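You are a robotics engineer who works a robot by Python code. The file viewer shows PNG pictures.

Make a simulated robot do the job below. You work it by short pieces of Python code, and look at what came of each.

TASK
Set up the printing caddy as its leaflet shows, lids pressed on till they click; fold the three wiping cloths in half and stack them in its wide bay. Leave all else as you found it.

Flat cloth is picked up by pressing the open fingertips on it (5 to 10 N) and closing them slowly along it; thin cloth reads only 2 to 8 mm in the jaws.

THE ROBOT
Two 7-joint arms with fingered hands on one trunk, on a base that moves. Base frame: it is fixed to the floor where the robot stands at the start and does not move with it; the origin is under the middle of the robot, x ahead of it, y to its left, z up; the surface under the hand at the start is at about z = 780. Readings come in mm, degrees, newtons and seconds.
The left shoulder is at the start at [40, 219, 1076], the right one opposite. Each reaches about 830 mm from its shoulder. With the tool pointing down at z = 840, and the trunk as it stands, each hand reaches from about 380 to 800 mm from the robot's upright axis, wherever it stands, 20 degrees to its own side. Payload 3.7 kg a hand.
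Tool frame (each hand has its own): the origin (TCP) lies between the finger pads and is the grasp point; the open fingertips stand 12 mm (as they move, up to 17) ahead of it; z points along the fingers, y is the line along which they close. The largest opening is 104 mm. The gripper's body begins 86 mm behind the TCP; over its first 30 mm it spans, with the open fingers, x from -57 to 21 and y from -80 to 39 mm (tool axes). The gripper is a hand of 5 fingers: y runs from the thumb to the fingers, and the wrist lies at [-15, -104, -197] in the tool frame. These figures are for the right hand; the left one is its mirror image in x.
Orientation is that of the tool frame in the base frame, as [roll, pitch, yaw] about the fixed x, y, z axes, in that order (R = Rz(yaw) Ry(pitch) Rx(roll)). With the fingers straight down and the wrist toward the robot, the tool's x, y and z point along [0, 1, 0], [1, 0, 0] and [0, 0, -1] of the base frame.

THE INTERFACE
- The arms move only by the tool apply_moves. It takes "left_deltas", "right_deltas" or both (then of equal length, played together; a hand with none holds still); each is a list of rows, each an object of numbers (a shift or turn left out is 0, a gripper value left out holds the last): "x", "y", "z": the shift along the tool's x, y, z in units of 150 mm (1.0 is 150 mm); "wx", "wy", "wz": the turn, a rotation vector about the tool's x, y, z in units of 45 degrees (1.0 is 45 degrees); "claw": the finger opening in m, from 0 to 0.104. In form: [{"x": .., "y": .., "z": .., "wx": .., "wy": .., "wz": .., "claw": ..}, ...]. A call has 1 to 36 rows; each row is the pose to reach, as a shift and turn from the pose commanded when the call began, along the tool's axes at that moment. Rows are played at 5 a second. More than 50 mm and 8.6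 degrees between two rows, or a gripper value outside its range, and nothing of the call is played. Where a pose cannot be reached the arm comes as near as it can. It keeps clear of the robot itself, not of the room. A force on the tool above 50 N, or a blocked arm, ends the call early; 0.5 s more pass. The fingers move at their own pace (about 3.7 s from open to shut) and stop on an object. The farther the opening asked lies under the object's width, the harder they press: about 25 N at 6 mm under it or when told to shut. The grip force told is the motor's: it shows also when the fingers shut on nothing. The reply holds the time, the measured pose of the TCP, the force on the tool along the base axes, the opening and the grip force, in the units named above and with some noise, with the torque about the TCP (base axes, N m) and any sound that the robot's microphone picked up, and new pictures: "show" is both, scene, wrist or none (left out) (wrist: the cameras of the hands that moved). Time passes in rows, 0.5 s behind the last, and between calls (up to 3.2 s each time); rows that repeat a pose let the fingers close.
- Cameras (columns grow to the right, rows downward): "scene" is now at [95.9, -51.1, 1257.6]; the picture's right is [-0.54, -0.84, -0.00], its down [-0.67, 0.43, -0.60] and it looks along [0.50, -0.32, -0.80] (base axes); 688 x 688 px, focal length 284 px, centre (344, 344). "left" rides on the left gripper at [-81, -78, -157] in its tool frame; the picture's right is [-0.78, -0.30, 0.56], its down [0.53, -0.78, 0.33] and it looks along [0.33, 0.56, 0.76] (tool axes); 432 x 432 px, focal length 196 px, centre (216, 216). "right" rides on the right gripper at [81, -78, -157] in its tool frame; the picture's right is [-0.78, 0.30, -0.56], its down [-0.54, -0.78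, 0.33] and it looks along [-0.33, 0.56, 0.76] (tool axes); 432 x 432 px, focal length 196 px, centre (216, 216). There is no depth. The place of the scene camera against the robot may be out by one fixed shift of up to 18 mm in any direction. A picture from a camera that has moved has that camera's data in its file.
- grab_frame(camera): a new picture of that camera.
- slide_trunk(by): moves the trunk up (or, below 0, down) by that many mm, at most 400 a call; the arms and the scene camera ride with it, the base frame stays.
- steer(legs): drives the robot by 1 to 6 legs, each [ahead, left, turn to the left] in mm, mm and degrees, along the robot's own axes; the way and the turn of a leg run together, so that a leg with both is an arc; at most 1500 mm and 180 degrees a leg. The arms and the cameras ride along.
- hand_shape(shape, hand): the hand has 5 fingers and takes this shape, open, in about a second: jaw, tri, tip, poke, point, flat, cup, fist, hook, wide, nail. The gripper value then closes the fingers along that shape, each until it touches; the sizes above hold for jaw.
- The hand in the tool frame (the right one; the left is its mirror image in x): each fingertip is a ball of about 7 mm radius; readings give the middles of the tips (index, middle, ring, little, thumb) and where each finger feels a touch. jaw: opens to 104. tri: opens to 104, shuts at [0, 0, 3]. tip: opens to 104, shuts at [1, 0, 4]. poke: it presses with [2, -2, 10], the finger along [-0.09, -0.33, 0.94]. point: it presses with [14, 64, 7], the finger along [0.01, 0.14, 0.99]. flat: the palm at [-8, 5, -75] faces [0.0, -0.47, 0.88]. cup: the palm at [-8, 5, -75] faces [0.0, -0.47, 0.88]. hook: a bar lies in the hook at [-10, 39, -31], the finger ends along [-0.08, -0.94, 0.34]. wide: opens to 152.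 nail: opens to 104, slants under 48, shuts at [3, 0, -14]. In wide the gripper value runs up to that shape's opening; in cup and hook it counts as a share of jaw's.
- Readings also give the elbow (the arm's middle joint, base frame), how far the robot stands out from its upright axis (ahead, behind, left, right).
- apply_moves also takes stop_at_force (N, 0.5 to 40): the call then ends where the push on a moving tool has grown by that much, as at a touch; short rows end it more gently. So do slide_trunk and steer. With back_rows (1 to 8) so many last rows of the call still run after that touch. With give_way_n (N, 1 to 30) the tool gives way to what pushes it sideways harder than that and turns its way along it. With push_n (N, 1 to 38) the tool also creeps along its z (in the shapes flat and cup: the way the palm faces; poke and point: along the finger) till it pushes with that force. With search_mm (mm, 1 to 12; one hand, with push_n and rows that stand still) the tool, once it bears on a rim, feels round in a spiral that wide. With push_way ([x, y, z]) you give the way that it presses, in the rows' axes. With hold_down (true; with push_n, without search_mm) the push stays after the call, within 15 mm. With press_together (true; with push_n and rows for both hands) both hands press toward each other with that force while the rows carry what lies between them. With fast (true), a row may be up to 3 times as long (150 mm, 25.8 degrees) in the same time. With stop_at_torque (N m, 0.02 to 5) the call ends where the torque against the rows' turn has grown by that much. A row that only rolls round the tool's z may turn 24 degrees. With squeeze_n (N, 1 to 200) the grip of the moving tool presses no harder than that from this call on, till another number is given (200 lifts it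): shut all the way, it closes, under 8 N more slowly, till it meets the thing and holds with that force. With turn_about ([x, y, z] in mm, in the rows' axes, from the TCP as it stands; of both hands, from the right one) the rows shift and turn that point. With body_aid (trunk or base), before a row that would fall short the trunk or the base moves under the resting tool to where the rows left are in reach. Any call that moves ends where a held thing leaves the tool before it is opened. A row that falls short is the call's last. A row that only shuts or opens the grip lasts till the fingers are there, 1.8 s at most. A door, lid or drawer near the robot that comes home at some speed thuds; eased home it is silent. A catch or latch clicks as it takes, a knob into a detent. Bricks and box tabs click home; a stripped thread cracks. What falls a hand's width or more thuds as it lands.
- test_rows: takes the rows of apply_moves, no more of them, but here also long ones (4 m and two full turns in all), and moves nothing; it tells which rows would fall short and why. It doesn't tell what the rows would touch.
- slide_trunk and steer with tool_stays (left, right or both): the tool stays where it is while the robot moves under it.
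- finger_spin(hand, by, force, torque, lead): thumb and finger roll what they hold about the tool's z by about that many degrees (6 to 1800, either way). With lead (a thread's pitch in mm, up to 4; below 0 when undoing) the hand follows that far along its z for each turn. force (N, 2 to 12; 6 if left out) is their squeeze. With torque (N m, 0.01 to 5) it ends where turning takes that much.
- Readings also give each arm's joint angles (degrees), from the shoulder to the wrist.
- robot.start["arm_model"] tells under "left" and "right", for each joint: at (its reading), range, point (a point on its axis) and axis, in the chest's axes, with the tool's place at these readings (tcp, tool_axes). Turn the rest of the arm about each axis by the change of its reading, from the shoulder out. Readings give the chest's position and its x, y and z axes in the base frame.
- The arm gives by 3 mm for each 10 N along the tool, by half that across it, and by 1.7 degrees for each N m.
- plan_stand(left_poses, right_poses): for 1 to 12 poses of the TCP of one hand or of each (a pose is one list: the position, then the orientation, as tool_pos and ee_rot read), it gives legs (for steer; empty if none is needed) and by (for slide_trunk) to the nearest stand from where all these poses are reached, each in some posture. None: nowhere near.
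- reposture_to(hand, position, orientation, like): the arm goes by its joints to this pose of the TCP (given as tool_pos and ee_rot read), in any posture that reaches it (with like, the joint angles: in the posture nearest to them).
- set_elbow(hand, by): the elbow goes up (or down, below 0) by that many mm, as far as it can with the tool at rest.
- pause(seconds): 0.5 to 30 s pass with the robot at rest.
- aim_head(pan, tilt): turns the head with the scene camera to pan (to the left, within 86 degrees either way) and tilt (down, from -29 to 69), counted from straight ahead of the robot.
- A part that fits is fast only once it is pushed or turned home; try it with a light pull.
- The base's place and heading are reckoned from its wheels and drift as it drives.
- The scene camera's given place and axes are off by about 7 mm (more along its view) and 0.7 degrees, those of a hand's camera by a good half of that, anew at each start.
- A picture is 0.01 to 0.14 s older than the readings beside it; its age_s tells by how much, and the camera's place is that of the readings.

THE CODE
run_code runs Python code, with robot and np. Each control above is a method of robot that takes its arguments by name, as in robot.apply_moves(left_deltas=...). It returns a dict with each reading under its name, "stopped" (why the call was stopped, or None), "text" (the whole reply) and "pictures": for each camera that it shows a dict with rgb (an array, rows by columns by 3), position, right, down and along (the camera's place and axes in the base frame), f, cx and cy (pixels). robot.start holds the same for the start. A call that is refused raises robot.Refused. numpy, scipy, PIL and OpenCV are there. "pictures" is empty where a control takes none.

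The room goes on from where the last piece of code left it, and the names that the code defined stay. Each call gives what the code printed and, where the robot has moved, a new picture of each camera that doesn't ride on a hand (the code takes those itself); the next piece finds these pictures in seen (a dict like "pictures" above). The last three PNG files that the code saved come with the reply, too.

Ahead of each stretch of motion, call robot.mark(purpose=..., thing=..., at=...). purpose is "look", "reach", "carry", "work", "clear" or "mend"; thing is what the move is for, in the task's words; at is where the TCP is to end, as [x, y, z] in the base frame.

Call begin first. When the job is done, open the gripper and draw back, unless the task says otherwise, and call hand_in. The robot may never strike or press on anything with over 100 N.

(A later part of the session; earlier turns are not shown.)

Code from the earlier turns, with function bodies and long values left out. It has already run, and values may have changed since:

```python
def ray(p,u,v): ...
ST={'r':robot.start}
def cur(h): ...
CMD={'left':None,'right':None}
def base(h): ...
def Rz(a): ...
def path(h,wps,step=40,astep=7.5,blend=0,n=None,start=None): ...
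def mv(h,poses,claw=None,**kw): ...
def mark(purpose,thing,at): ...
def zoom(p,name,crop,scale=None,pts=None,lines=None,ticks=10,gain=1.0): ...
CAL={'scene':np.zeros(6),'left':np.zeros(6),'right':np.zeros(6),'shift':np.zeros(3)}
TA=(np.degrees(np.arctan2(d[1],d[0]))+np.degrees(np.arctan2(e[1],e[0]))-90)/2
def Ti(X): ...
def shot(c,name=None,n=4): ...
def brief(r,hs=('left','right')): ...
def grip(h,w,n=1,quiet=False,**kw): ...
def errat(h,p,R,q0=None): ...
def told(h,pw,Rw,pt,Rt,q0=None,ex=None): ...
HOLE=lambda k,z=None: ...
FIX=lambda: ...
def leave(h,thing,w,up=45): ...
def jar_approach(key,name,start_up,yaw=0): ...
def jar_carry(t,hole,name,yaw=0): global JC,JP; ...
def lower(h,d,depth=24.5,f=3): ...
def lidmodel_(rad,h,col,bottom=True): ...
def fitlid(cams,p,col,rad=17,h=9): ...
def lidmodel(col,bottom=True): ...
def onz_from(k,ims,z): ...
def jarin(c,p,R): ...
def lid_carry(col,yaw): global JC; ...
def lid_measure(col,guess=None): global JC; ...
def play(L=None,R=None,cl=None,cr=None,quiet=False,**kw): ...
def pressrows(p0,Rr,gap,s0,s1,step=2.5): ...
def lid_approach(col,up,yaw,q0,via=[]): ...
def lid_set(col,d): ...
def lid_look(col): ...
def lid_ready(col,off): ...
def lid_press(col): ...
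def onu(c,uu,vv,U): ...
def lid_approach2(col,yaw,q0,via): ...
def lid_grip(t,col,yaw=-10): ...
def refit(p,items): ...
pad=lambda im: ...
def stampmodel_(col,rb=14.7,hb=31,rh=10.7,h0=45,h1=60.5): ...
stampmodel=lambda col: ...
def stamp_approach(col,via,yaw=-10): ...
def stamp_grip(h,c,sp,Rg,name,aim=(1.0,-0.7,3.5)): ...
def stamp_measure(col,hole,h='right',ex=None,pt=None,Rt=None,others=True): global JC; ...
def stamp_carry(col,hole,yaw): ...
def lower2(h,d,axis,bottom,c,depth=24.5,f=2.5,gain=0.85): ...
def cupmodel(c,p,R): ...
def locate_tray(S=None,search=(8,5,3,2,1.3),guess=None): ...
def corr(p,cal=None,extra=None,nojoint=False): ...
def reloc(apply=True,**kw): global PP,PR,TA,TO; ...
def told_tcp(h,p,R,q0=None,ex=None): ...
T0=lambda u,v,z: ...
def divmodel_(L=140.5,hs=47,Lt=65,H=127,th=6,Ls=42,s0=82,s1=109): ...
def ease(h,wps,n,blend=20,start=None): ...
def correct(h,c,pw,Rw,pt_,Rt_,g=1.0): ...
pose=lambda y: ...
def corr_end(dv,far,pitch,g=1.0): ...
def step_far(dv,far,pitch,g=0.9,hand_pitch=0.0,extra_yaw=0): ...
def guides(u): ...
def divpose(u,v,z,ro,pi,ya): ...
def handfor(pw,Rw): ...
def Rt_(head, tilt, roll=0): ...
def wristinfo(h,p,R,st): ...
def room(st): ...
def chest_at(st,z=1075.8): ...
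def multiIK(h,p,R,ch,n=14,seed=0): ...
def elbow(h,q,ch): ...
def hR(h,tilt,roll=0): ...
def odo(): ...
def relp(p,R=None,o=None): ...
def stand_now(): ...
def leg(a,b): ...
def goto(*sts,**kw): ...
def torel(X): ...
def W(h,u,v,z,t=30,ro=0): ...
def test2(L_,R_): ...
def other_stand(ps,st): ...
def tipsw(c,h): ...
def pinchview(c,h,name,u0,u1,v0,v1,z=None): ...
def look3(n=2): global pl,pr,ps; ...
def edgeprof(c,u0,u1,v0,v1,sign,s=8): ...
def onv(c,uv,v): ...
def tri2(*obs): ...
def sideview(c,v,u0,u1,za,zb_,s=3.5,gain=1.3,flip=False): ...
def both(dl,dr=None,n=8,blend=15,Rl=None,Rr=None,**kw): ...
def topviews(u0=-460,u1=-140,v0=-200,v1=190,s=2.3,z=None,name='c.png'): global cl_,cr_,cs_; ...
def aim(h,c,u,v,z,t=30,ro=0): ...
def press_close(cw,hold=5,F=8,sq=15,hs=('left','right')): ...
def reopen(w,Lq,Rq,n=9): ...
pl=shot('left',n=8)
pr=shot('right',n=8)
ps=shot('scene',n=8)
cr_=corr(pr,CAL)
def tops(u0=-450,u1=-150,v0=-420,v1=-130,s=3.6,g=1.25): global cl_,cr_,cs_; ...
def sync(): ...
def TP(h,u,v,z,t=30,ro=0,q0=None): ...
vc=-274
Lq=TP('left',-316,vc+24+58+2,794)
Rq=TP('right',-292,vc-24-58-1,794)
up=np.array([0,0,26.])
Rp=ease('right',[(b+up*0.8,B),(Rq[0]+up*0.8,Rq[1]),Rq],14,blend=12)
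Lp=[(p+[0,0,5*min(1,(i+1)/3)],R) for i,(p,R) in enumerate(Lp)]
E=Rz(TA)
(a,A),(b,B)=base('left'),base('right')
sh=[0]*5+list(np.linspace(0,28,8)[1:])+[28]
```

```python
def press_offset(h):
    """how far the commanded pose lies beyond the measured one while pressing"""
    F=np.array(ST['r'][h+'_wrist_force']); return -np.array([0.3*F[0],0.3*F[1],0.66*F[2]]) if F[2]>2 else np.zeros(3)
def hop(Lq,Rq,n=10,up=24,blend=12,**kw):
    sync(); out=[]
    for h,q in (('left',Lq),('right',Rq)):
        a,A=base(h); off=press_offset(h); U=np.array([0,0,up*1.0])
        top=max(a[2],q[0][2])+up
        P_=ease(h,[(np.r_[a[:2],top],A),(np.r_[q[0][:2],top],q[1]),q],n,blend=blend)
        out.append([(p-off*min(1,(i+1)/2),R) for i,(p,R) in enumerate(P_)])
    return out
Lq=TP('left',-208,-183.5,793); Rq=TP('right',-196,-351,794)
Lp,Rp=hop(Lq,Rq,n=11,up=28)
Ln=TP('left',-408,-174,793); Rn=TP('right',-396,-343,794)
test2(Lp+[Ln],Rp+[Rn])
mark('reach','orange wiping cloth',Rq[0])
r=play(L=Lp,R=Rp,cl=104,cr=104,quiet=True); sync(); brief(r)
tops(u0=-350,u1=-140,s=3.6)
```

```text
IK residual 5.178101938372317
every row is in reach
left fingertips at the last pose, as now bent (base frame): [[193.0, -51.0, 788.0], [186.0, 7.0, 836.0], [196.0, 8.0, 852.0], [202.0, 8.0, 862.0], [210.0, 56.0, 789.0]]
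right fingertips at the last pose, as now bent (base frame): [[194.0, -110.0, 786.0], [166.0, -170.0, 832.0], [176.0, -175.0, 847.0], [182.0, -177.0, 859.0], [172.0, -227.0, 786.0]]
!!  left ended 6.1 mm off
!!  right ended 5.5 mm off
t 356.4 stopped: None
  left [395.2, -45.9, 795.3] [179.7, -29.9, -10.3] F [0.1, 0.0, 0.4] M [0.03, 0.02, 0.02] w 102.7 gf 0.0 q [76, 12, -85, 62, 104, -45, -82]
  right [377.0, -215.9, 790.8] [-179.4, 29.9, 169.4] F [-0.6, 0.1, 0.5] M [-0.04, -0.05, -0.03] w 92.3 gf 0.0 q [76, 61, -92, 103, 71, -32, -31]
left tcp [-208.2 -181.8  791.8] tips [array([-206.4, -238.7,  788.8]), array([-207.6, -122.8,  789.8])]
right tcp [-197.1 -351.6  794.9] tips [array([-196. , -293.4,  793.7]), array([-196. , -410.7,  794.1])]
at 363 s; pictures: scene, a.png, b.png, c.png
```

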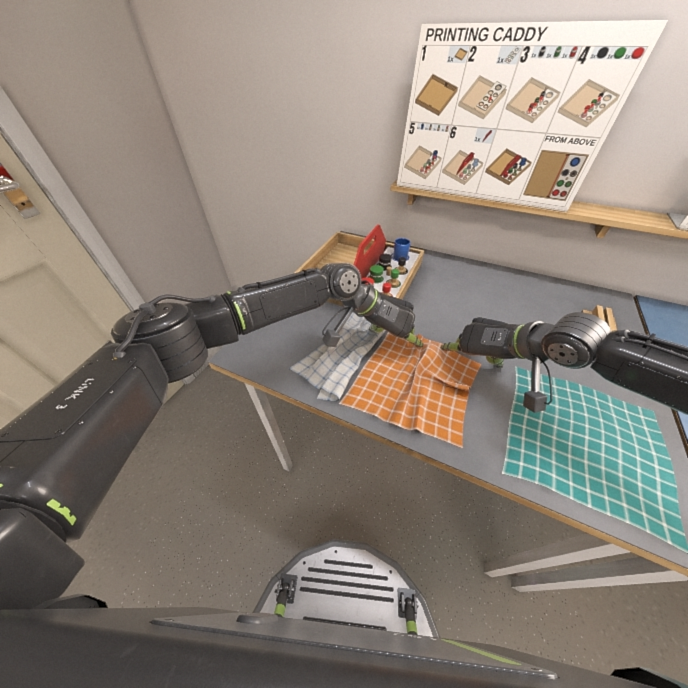

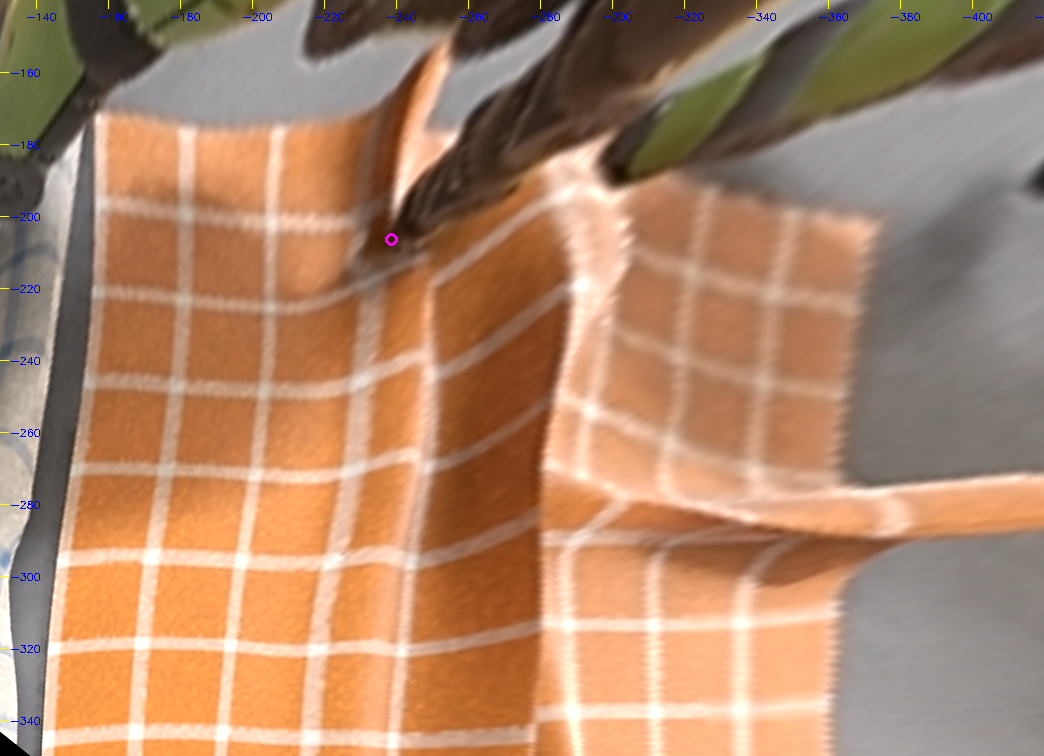

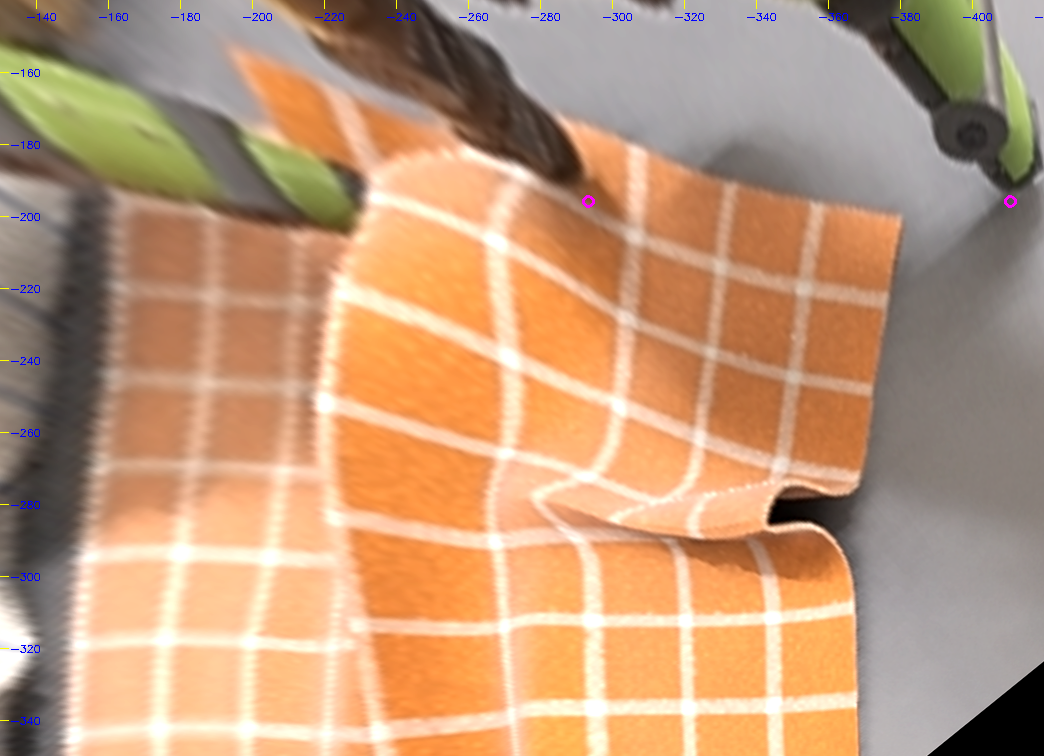

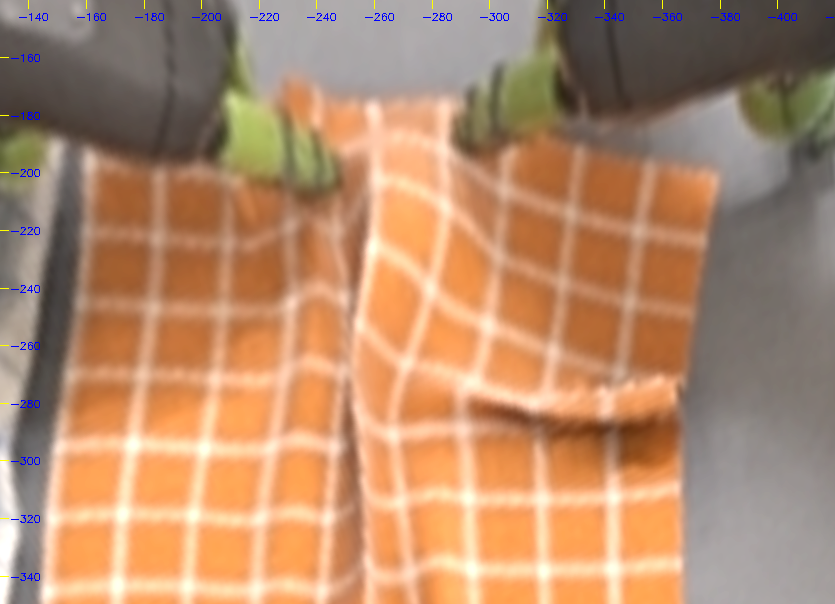

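```python
def push_ridge(d=26,pre=(0,0),F=8):
    E=Rz(TA); sync(); (a,A),(b,B)=base('left'),base('right')
    a=a+E@[0,pre[0],0]; b=b+E@[0,pre[1],0]
    sh=[0]*4+list(np.linspace(0,d,6)[1:])+[d]
    r=play(L=[(a,A)]*len(sh),R=[(b+E@[0,s,0],B) for s in sh],push_n=F); sync(); return r
mark('work','orange wiping cloth',cur('right')[0]+E@[0,27,-4])
r=push_ridge(22,pre=(0,5))
tops(s=3.3)
```

```text
t 365.8 stopped: None
  left [399.6, -47.5, 791.7] [179.9, -30.2, -10.3] F [-0.7, 0.4, 6.5] M [0.15, -0.03, 0.05] w 87.7 gf 0.1 q [75, 10, -84, 59, 104, -45, -84]
  right [387.8, -189.9, 786.7] [179.7, 30.1, 169.0] F [-2.3, -4.0, 10.5] M [0.45, -0.17, 0.02] w 89.4 gf 0.0 q [75, 56, -91, 100, 68, -32, -29]
  > right_touch: [[3.4, 54.1, 10.2], -, -, -, -]
left tcp [-203.7 -183.9  789.5] tips [array([-202.2, -239.4,  787.3]), array([-202.1, -125.1,  788.8])]
right tcp [-190.9 -324.4  790.9] tips [array([-188.1, -276.5,  787. ]), array([-191.2, -383.7,  788.2])]
at 372 s; pictures: scene, a.png, b.png, c.png
```

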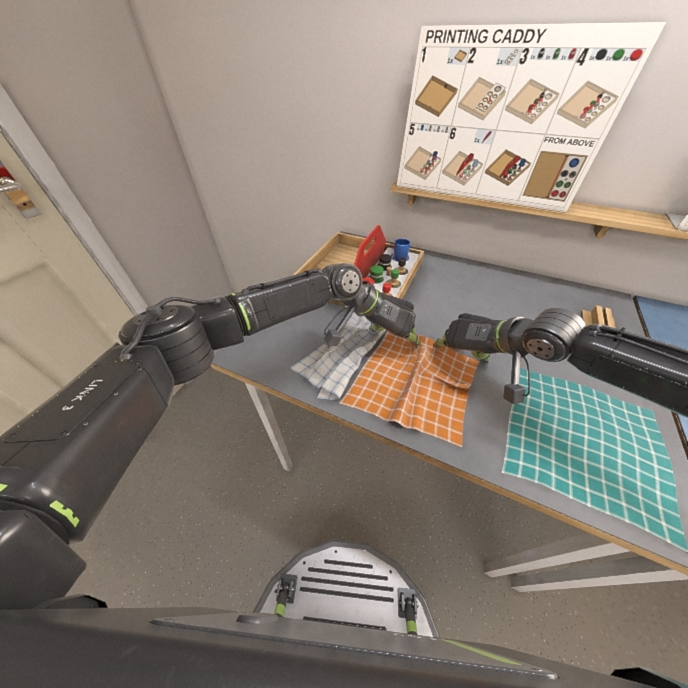

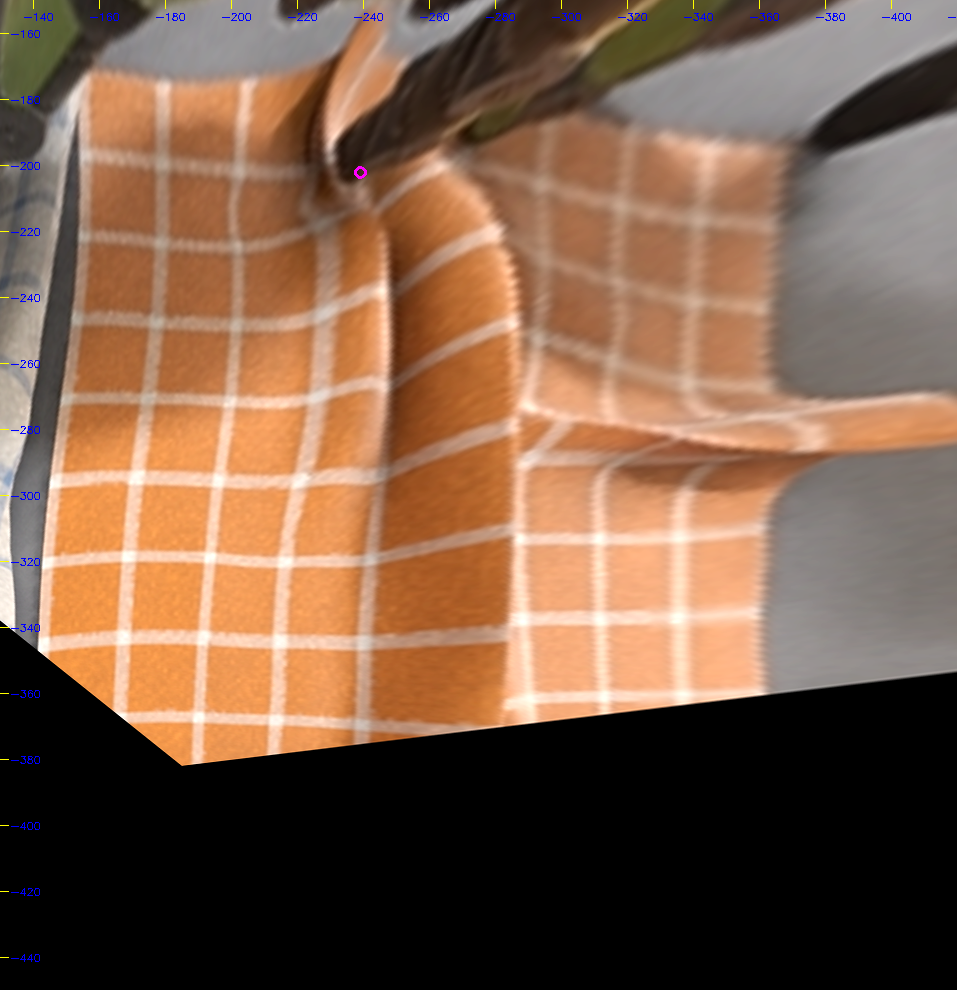

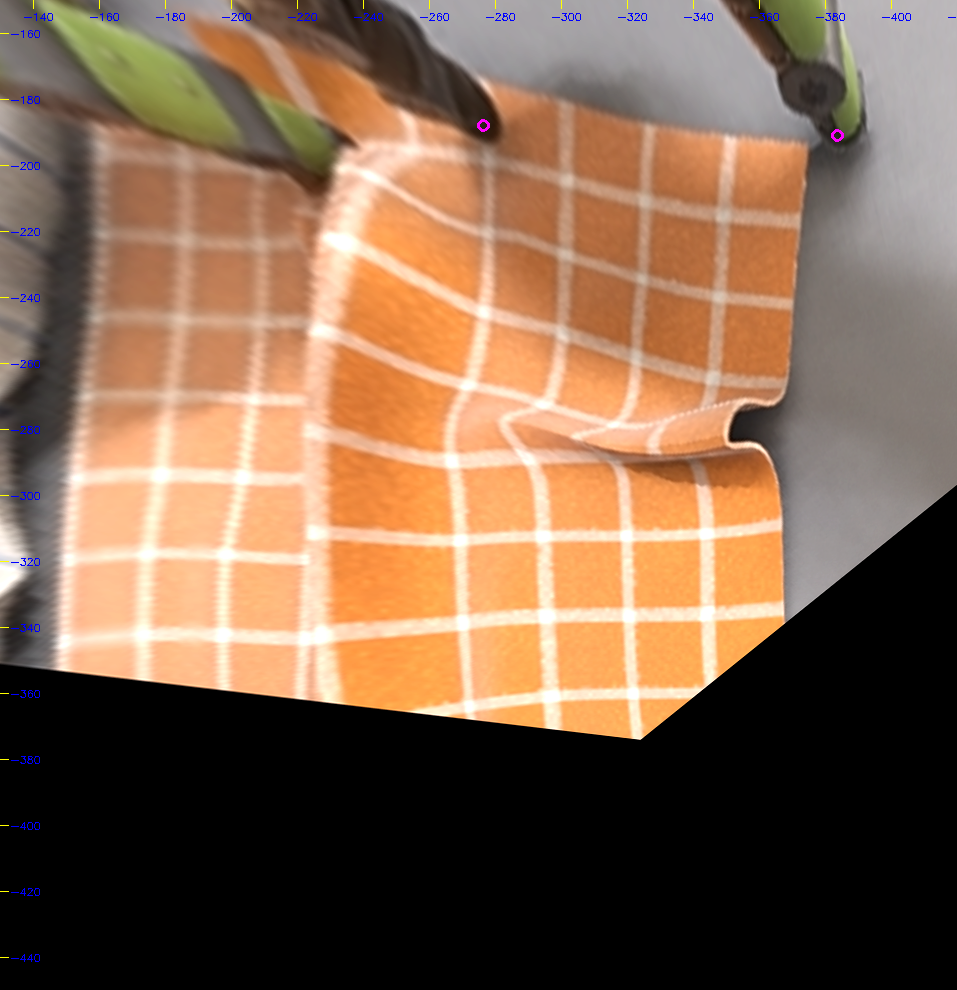

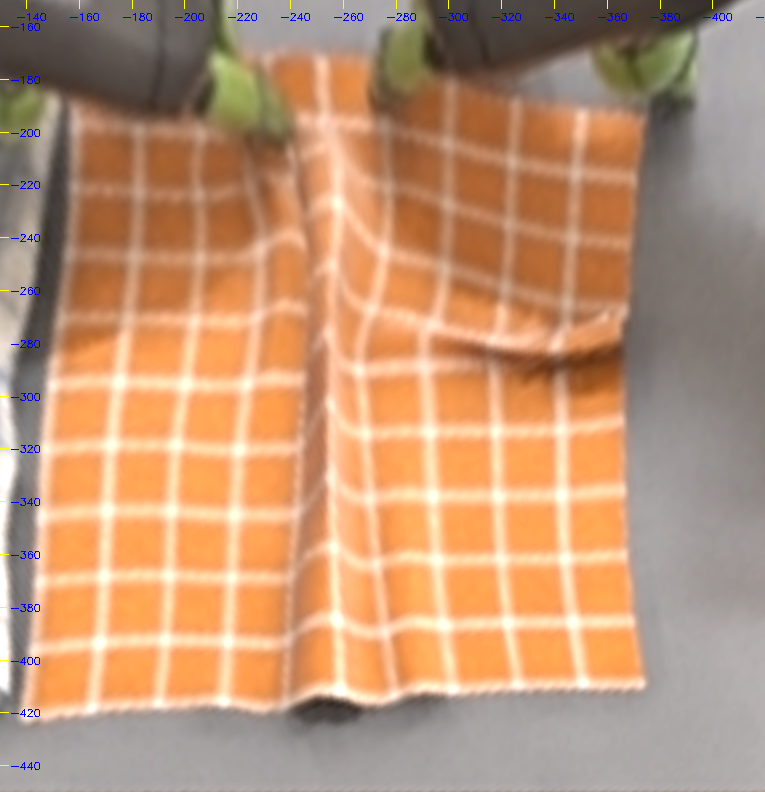

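```python
Lq=TP('left',-397,-253,815); Rq=TP('right',-227,-258,818)
sync(); out=[]
for h,q,via in (('left',Lq,TP('left',-340,-200,835)),('right',Rq,TP('right',-215,-325,835))):
    a,A=base(h); off=press_offset(h)
    P_=ease(h,[(a+[0,0,35],A),via,q],16,blend=20); out.append([(p-off*min(1,(i+1)/2),R) for i,(p,R) in enumerate(P_)])
test2(*out)
mark('reach','orange wiping cloth',Rq[0])
r=play(L=out[0],R=out[1],cl=[104]*2+[30]*14,cr=[104]*2+[24]*14,quiet=True); sync(); brief(r)
tops(s=3.3)
```

```text
every row is in reach
left fingertips at the last pose, as now bent (base frame): [[188.0, -130.0, 816.0], [181.0, -72.0, 864.0], [191.0, -71.0, 880.0], [197.0, -71.0, 890.0], [207.0, -24.0, 817.0]]
right fingertips at the last pose, as now bent (base frame): [[373.0, -72.0, 810.0], [347.0, -119.0, 860.0], [356.0, -124.0, 875.0], [363.0, -126.0, 887.0], [351.0, -177.0, 814.0]]
!!  right ended 6.9 mm off
t 377.8 stopped: None
  left [195.6, -79.6, 819.3] [179.8, -30.0, -10.4] F [0.2, 0.3, 0.0] M [-0.04, 0.03, -0.01] w 30.7 gf 0.1 q [79, 26, -94, 116, 61, -41, -22]
  right [362.4, -118.4, 814.7] [-178.6, 29.4, 169.8] F [-0.3, 0.0, 0.4] M [-0.01, -0.04, -0.01] w 25.3 gf 0.0 q [77, 48, -88, 106, 57, -44, -12]
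left tcp [-398.3 -251.4  816.4] tips [array([-396.3, -273.7,  812.6]), array([-396.5, -228.1,  813.7])]
right tcp [-229.7 -259.7  818.3] tips [array([-228.4, -241.2,  813.9]), array([-228.7, -280. ,  815.7])]
at 378 s; pictures: scene, a.png, b.png, c.png
```

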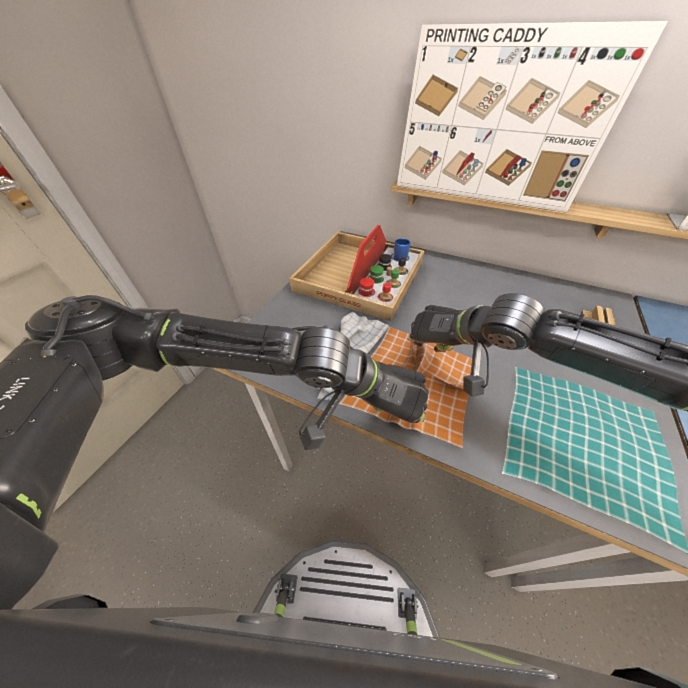

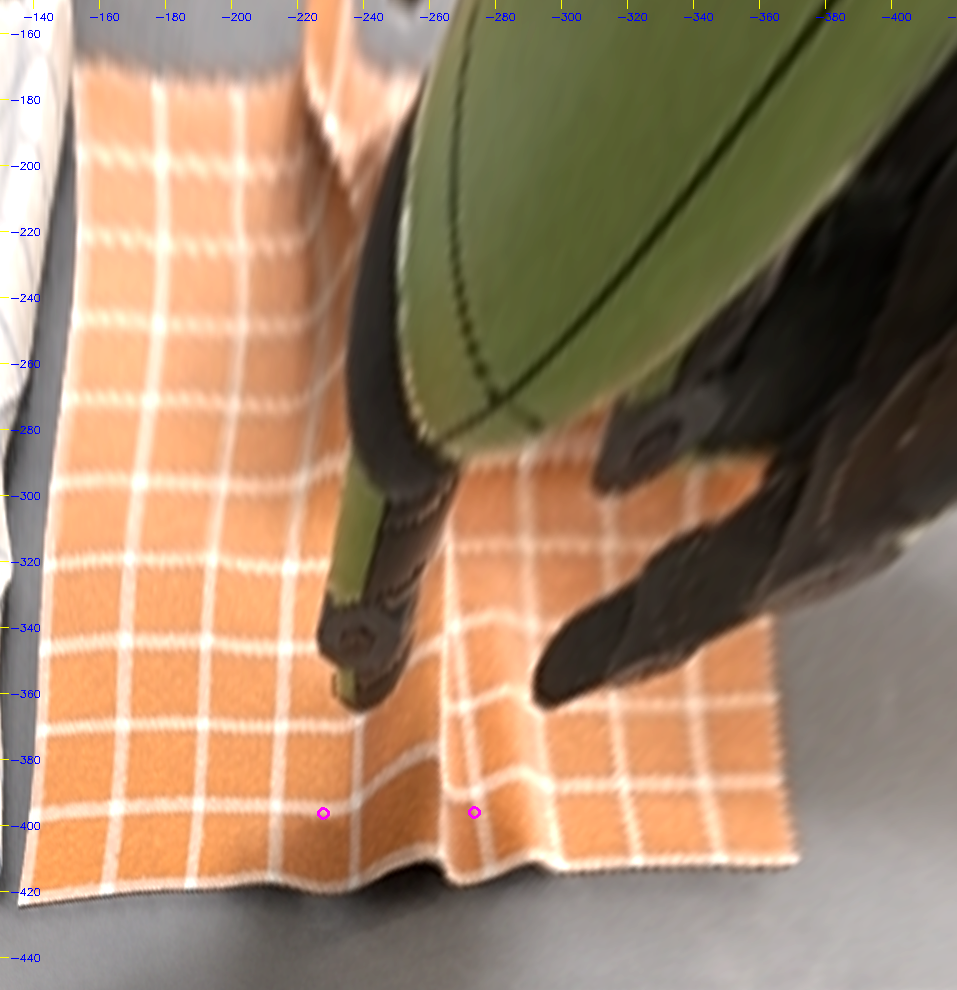

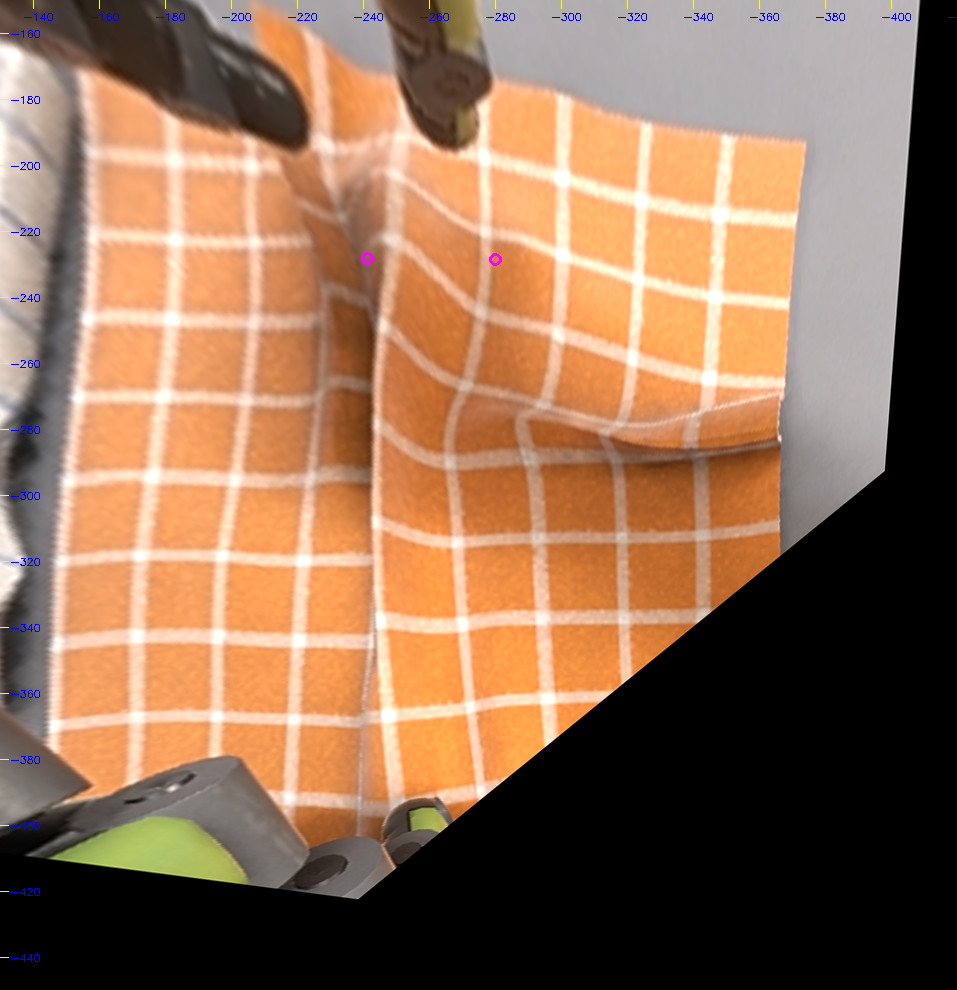

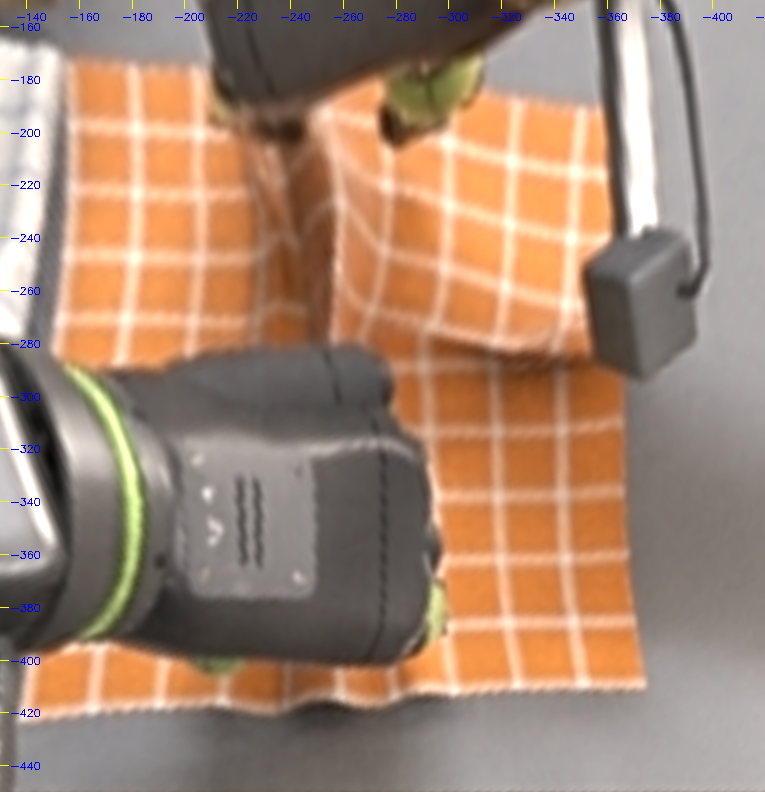

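```python
E=Rz(TA); sync(); (a,A),(b,B)=base('left'),base('right')
Lq=(a+E@[0,-3,793-816.4],W('left',0,0,0)[1]); Rq=(b+E@[-6,1.5,793.5-818.3],TP('right',-235,-258,793)[1])
Lq=(Lq[0],TP('left',-397,-253,793)[1])
r=play(L=ease('left',[Lq],4),R=ease('right',[Rq],4),quiet=True)
mark('work','orange wiping cloth',Rq[0])
r=press_close([18,12,6,0],hold=3,F=5,sq=15)
if r['stopped']: r=grip('both',0,squeeze_n=15)
print(r['left_fingertips'][0],r['left_fingertips'][4],r['right_fingertips'][0],r['right_fingertips'][4])
look3(3); zoom(pl,'a.png',(170,200,290,340),scale=7,gain=1.6); zoom(pr,'b.png',(100,150,260,330),scale=5.5,gain=1.3)
```

```text
t 382.1 stopped: None
  left [196.7, -82.8, 793.7] [179.4, -30.5, -10.3] F [-1.9, 1.7, 6.2] M [-0.01, 0.03, -0.01] w 7.0 gf 15.1 q [76, 26, -96, 114, 58, -39, -23]
  right [359.0, -115.2, 788.0] [-180.0, 30.2, 169.3] F [-1.1, 0.5, 4.1] M [-0.02, -0.07, -0.03] w 8.6 gf 15.0 q [72, 48, -88, 105, 51, -40, -10]
  > left_mean force: [-0.78, 0.3, 4.34]
  > left_touch: [[-3.7, 6.5, 11.2], -, -, -, -]
  > right_mean force: [-1.25, 0.0, 3.84]
  > right_touch: [[3.7, 8.8, 11.0], -, -, -, [2.9, -9.4, 10.6]]
left [-1.9, 5.0, 1.8] [0.2, -9.4, 1.9]
right [1.4, 6.8, 1.7] [-0.1, -6.0, 0.9]
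[-1.9, 5.0, 1.8] [0.2, -9.4, 1.9] [1.4, 6.8, 1.7] [-0.1, -6.0, 0.9]
a.png origin 170 200 scale 7
b.png origin 100 150 scale 5.5
at 382 s; pictures: scene, a.png, b.png
```

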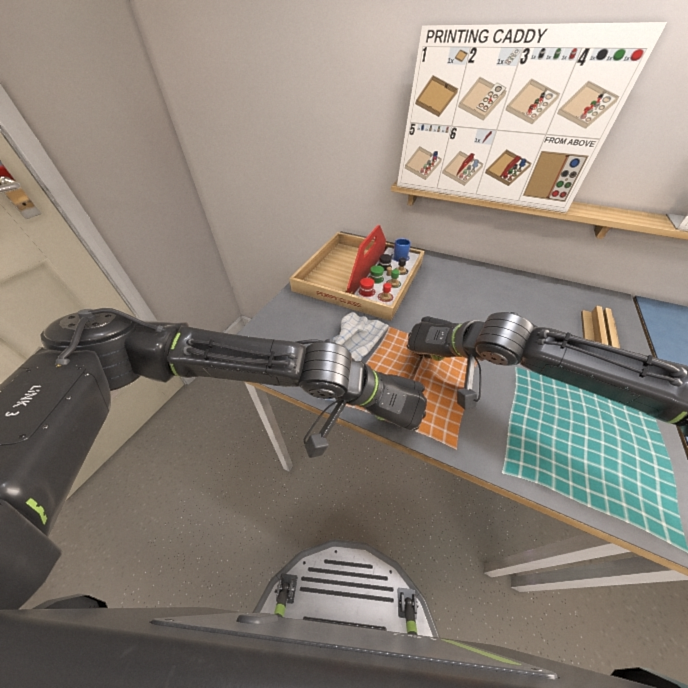

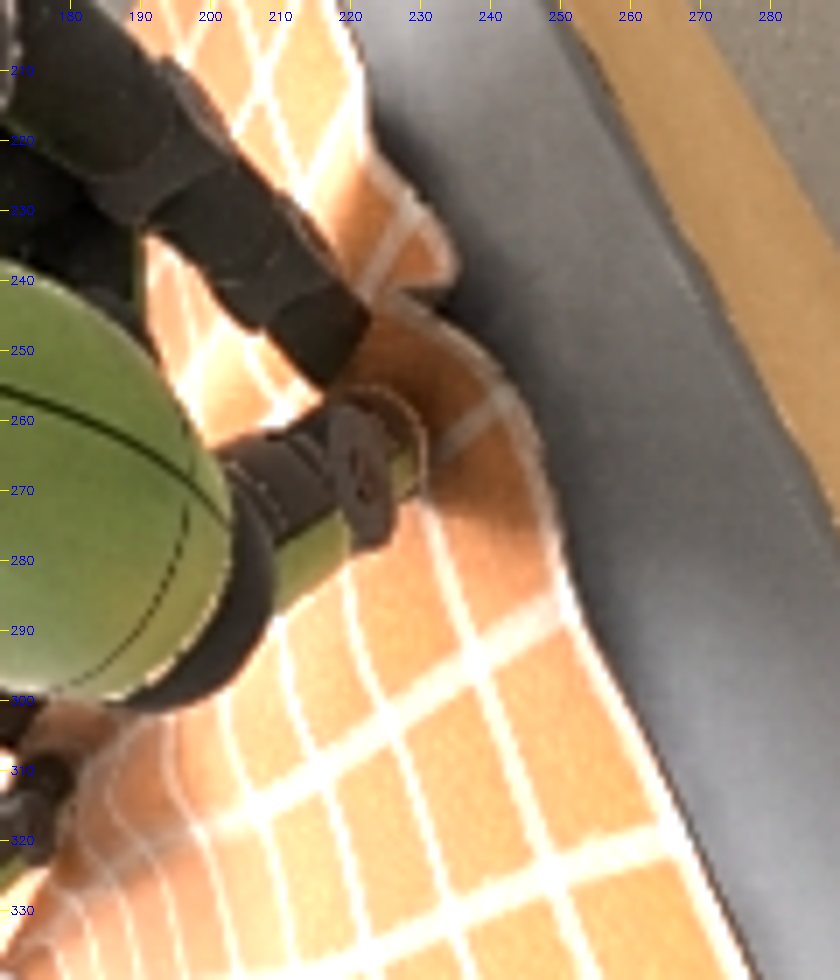

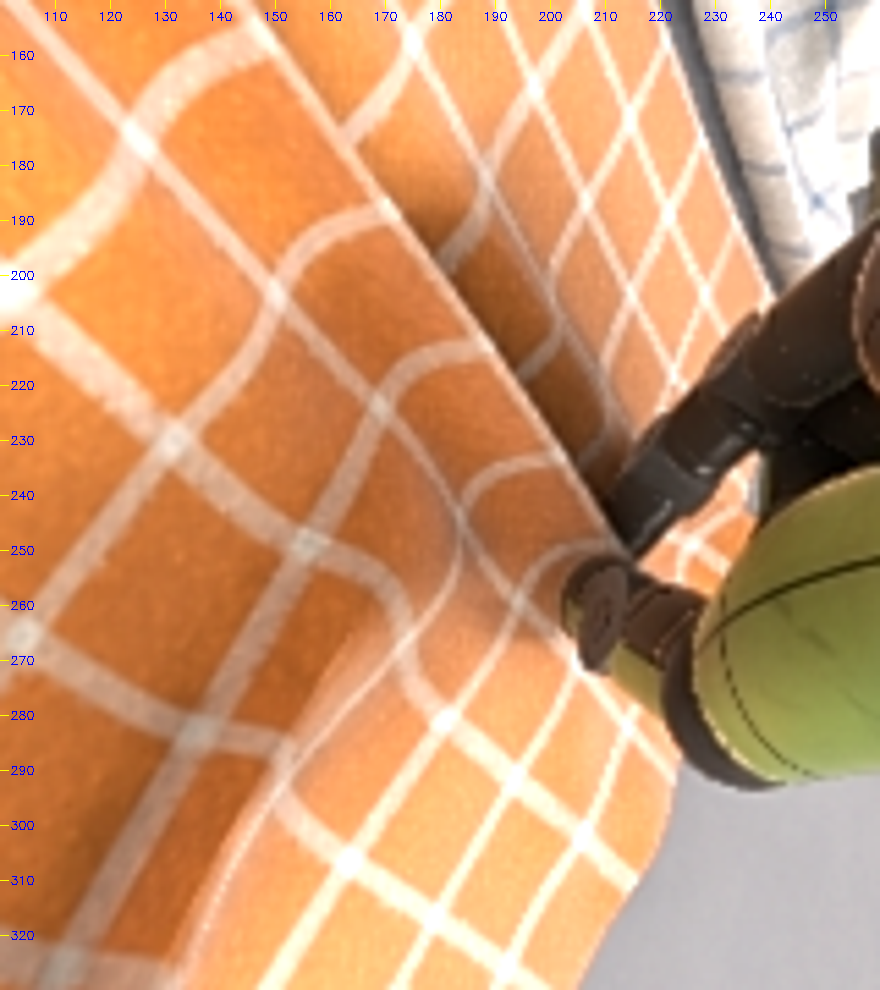

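```python
def lift2(z,n=10,dl=(0,0),dr=(0,0)):
    sync(); out=[]; E=Rz(TA)
    for h,d in (('left',dl),('right',dr)):
        a,A=base(h); off=press_offset(h); q=a+E@[d[0],d[1],0]; q[2]=z+(3 if h=='left' else -3)
        out.append([(p-off*min(1,(i+1)/2),R) for i,(p,R) in enumerate(ease(h,[(q,A)],n))])
    return out
Lp,Rp=lift2(955,n=11)
mark('work','orange wiping cloth',Rp[-1][0])
r=play(L=Lp,R=Rp,quiet=True); sync(); brief(r)
look3(3); zoom(ps,'c.png',(300,240,520,460),scale=4.5)
```

```text
t 384.8 stopped: None
  left [197.9, -83.0, 959.8] [179.8, -30.4, -10.5] F [-0.2, 0.3, 0.3] M [-0.01, -0.01, 0.03] w 5.3 gf 6.6 q [95, 26, -84, 117, 83, -51, -24]
  right [359.7, -115.0, 952.3] [-179.9, 30.0, 169.0] F [-0.5, 0.4, 0.0] M [-0.05, -0.07, -0.05] w 9.4 gf 6.5 q [91, 49, -81, 108, 73, -57, -16]
c.png origin 300 240 scale 4.5
at 386 s; pictures: scene, a.png, b.png, c.png
```

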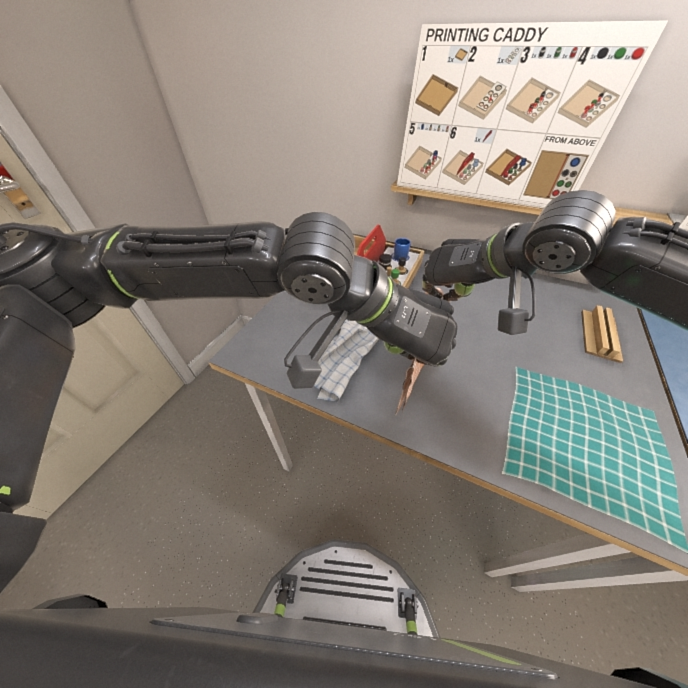

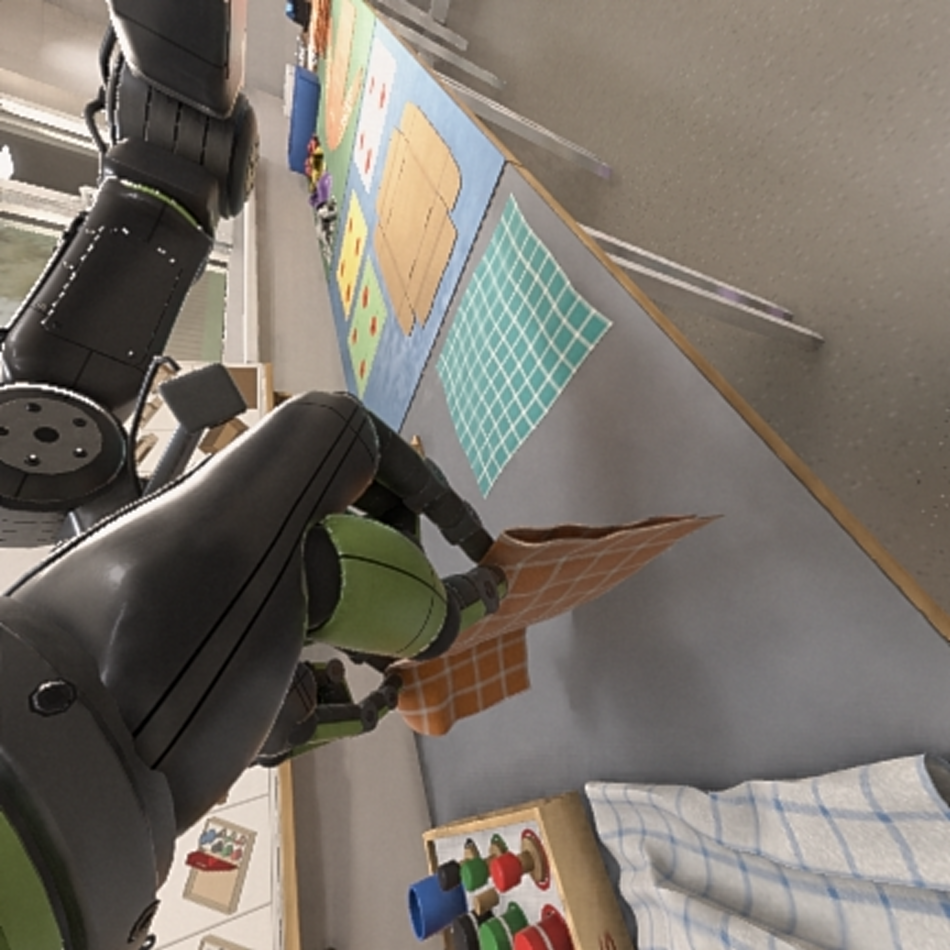

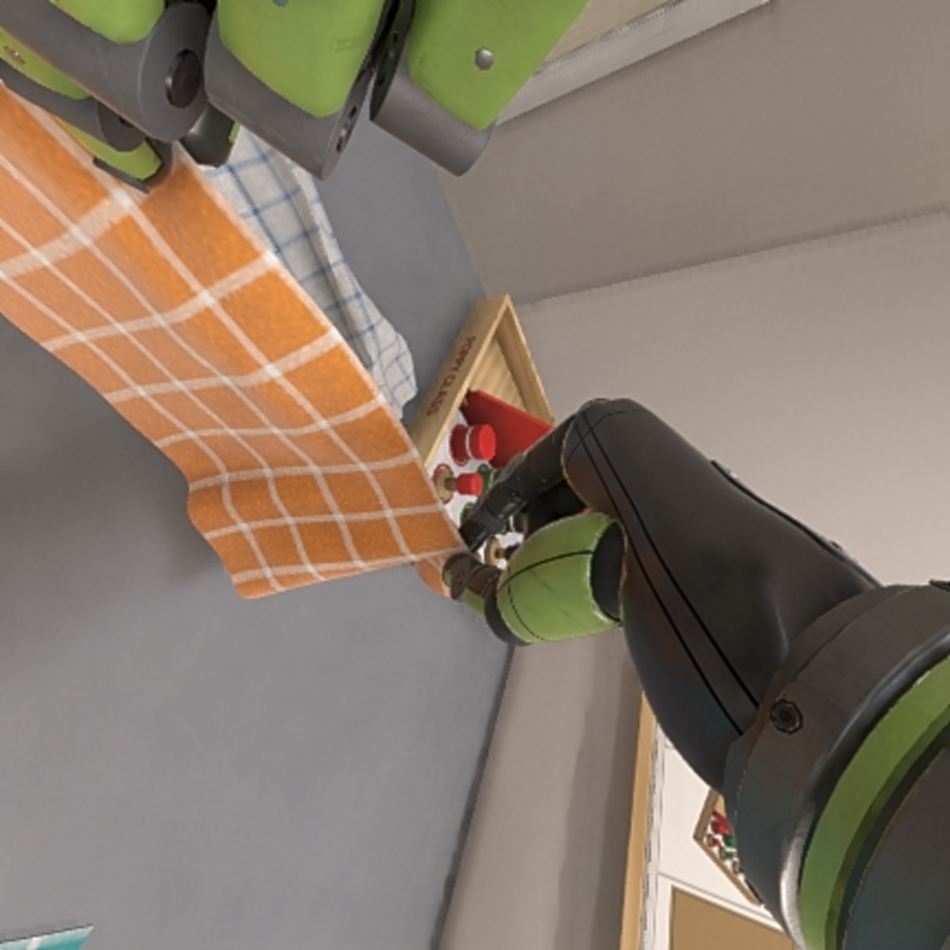

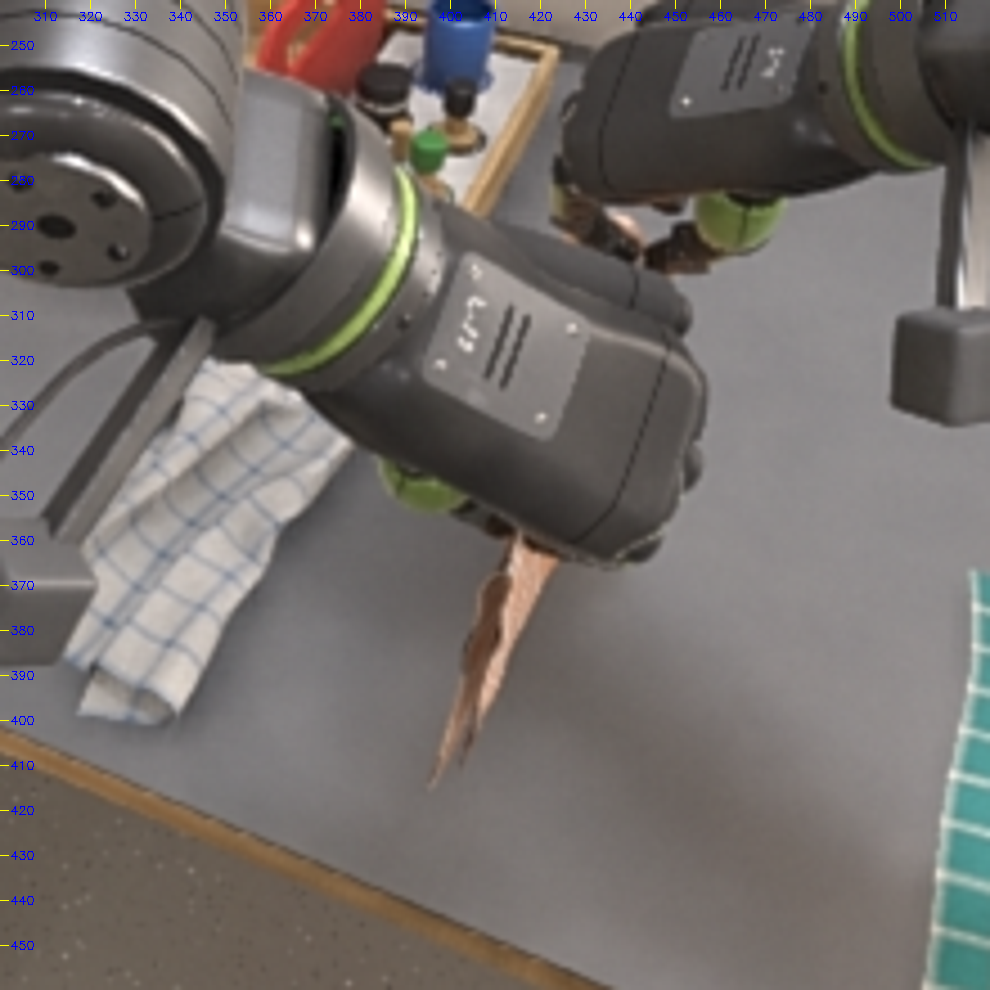

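```python
pl=shot('left'); pr=shot('right'); ps=shot('scene')
cl_=corr(pl,CAL); cr_=corr(pr,CAL); cs_=corr(ps,CAL)
zoom(pl,'a.png',(160,220,340,350),scale=7,gain=1.6); zoom(pr,'b.png',(0,20,230,290),scale=3.8,gain=1.1)
tl,tr_=Ti(cl_['tp']),Ti(cr_['tp']); print(tl,tr_)
print('near corner',tri2((cl_,(328,234)),(cs_,(395.5,415))))
def along(c,uv,P0,dist):
    a=Ti(c['position']); d=Rz(-TA)@ray(c,*uv)[1]; d/=np.linalg.norm(d); b=d@(a-P0); disc=b*b-((a-P0)@(a-P0)-dist**2)
    return [np.round(a+d*(-b+s*np.sqrt(max(disc,0)))) for s in (-1,1)]
print('far crease end',along(cl_,(202,334),tr_,62))
print('far corner',along(cl_,(241,313),tr_,134))
```

```text
a.png origin 160 220 scale 7
b.png origin 0 20 scale 3.8
[-394.5 -254.3  956.9] [-233.7 -257.5  955.1]
near corner (array([-428.8, -249.1,  831.1]), [np.float64(0.9), np.float64(0.6)])
far crease end [array([-265., -207.,  936.]), array([-217., -212.,  916.])]
far corner [array([-354., -206.,  926.]), array([-204., -228.,  828.])]
at 386 s; pictures: a.png, b.png
```

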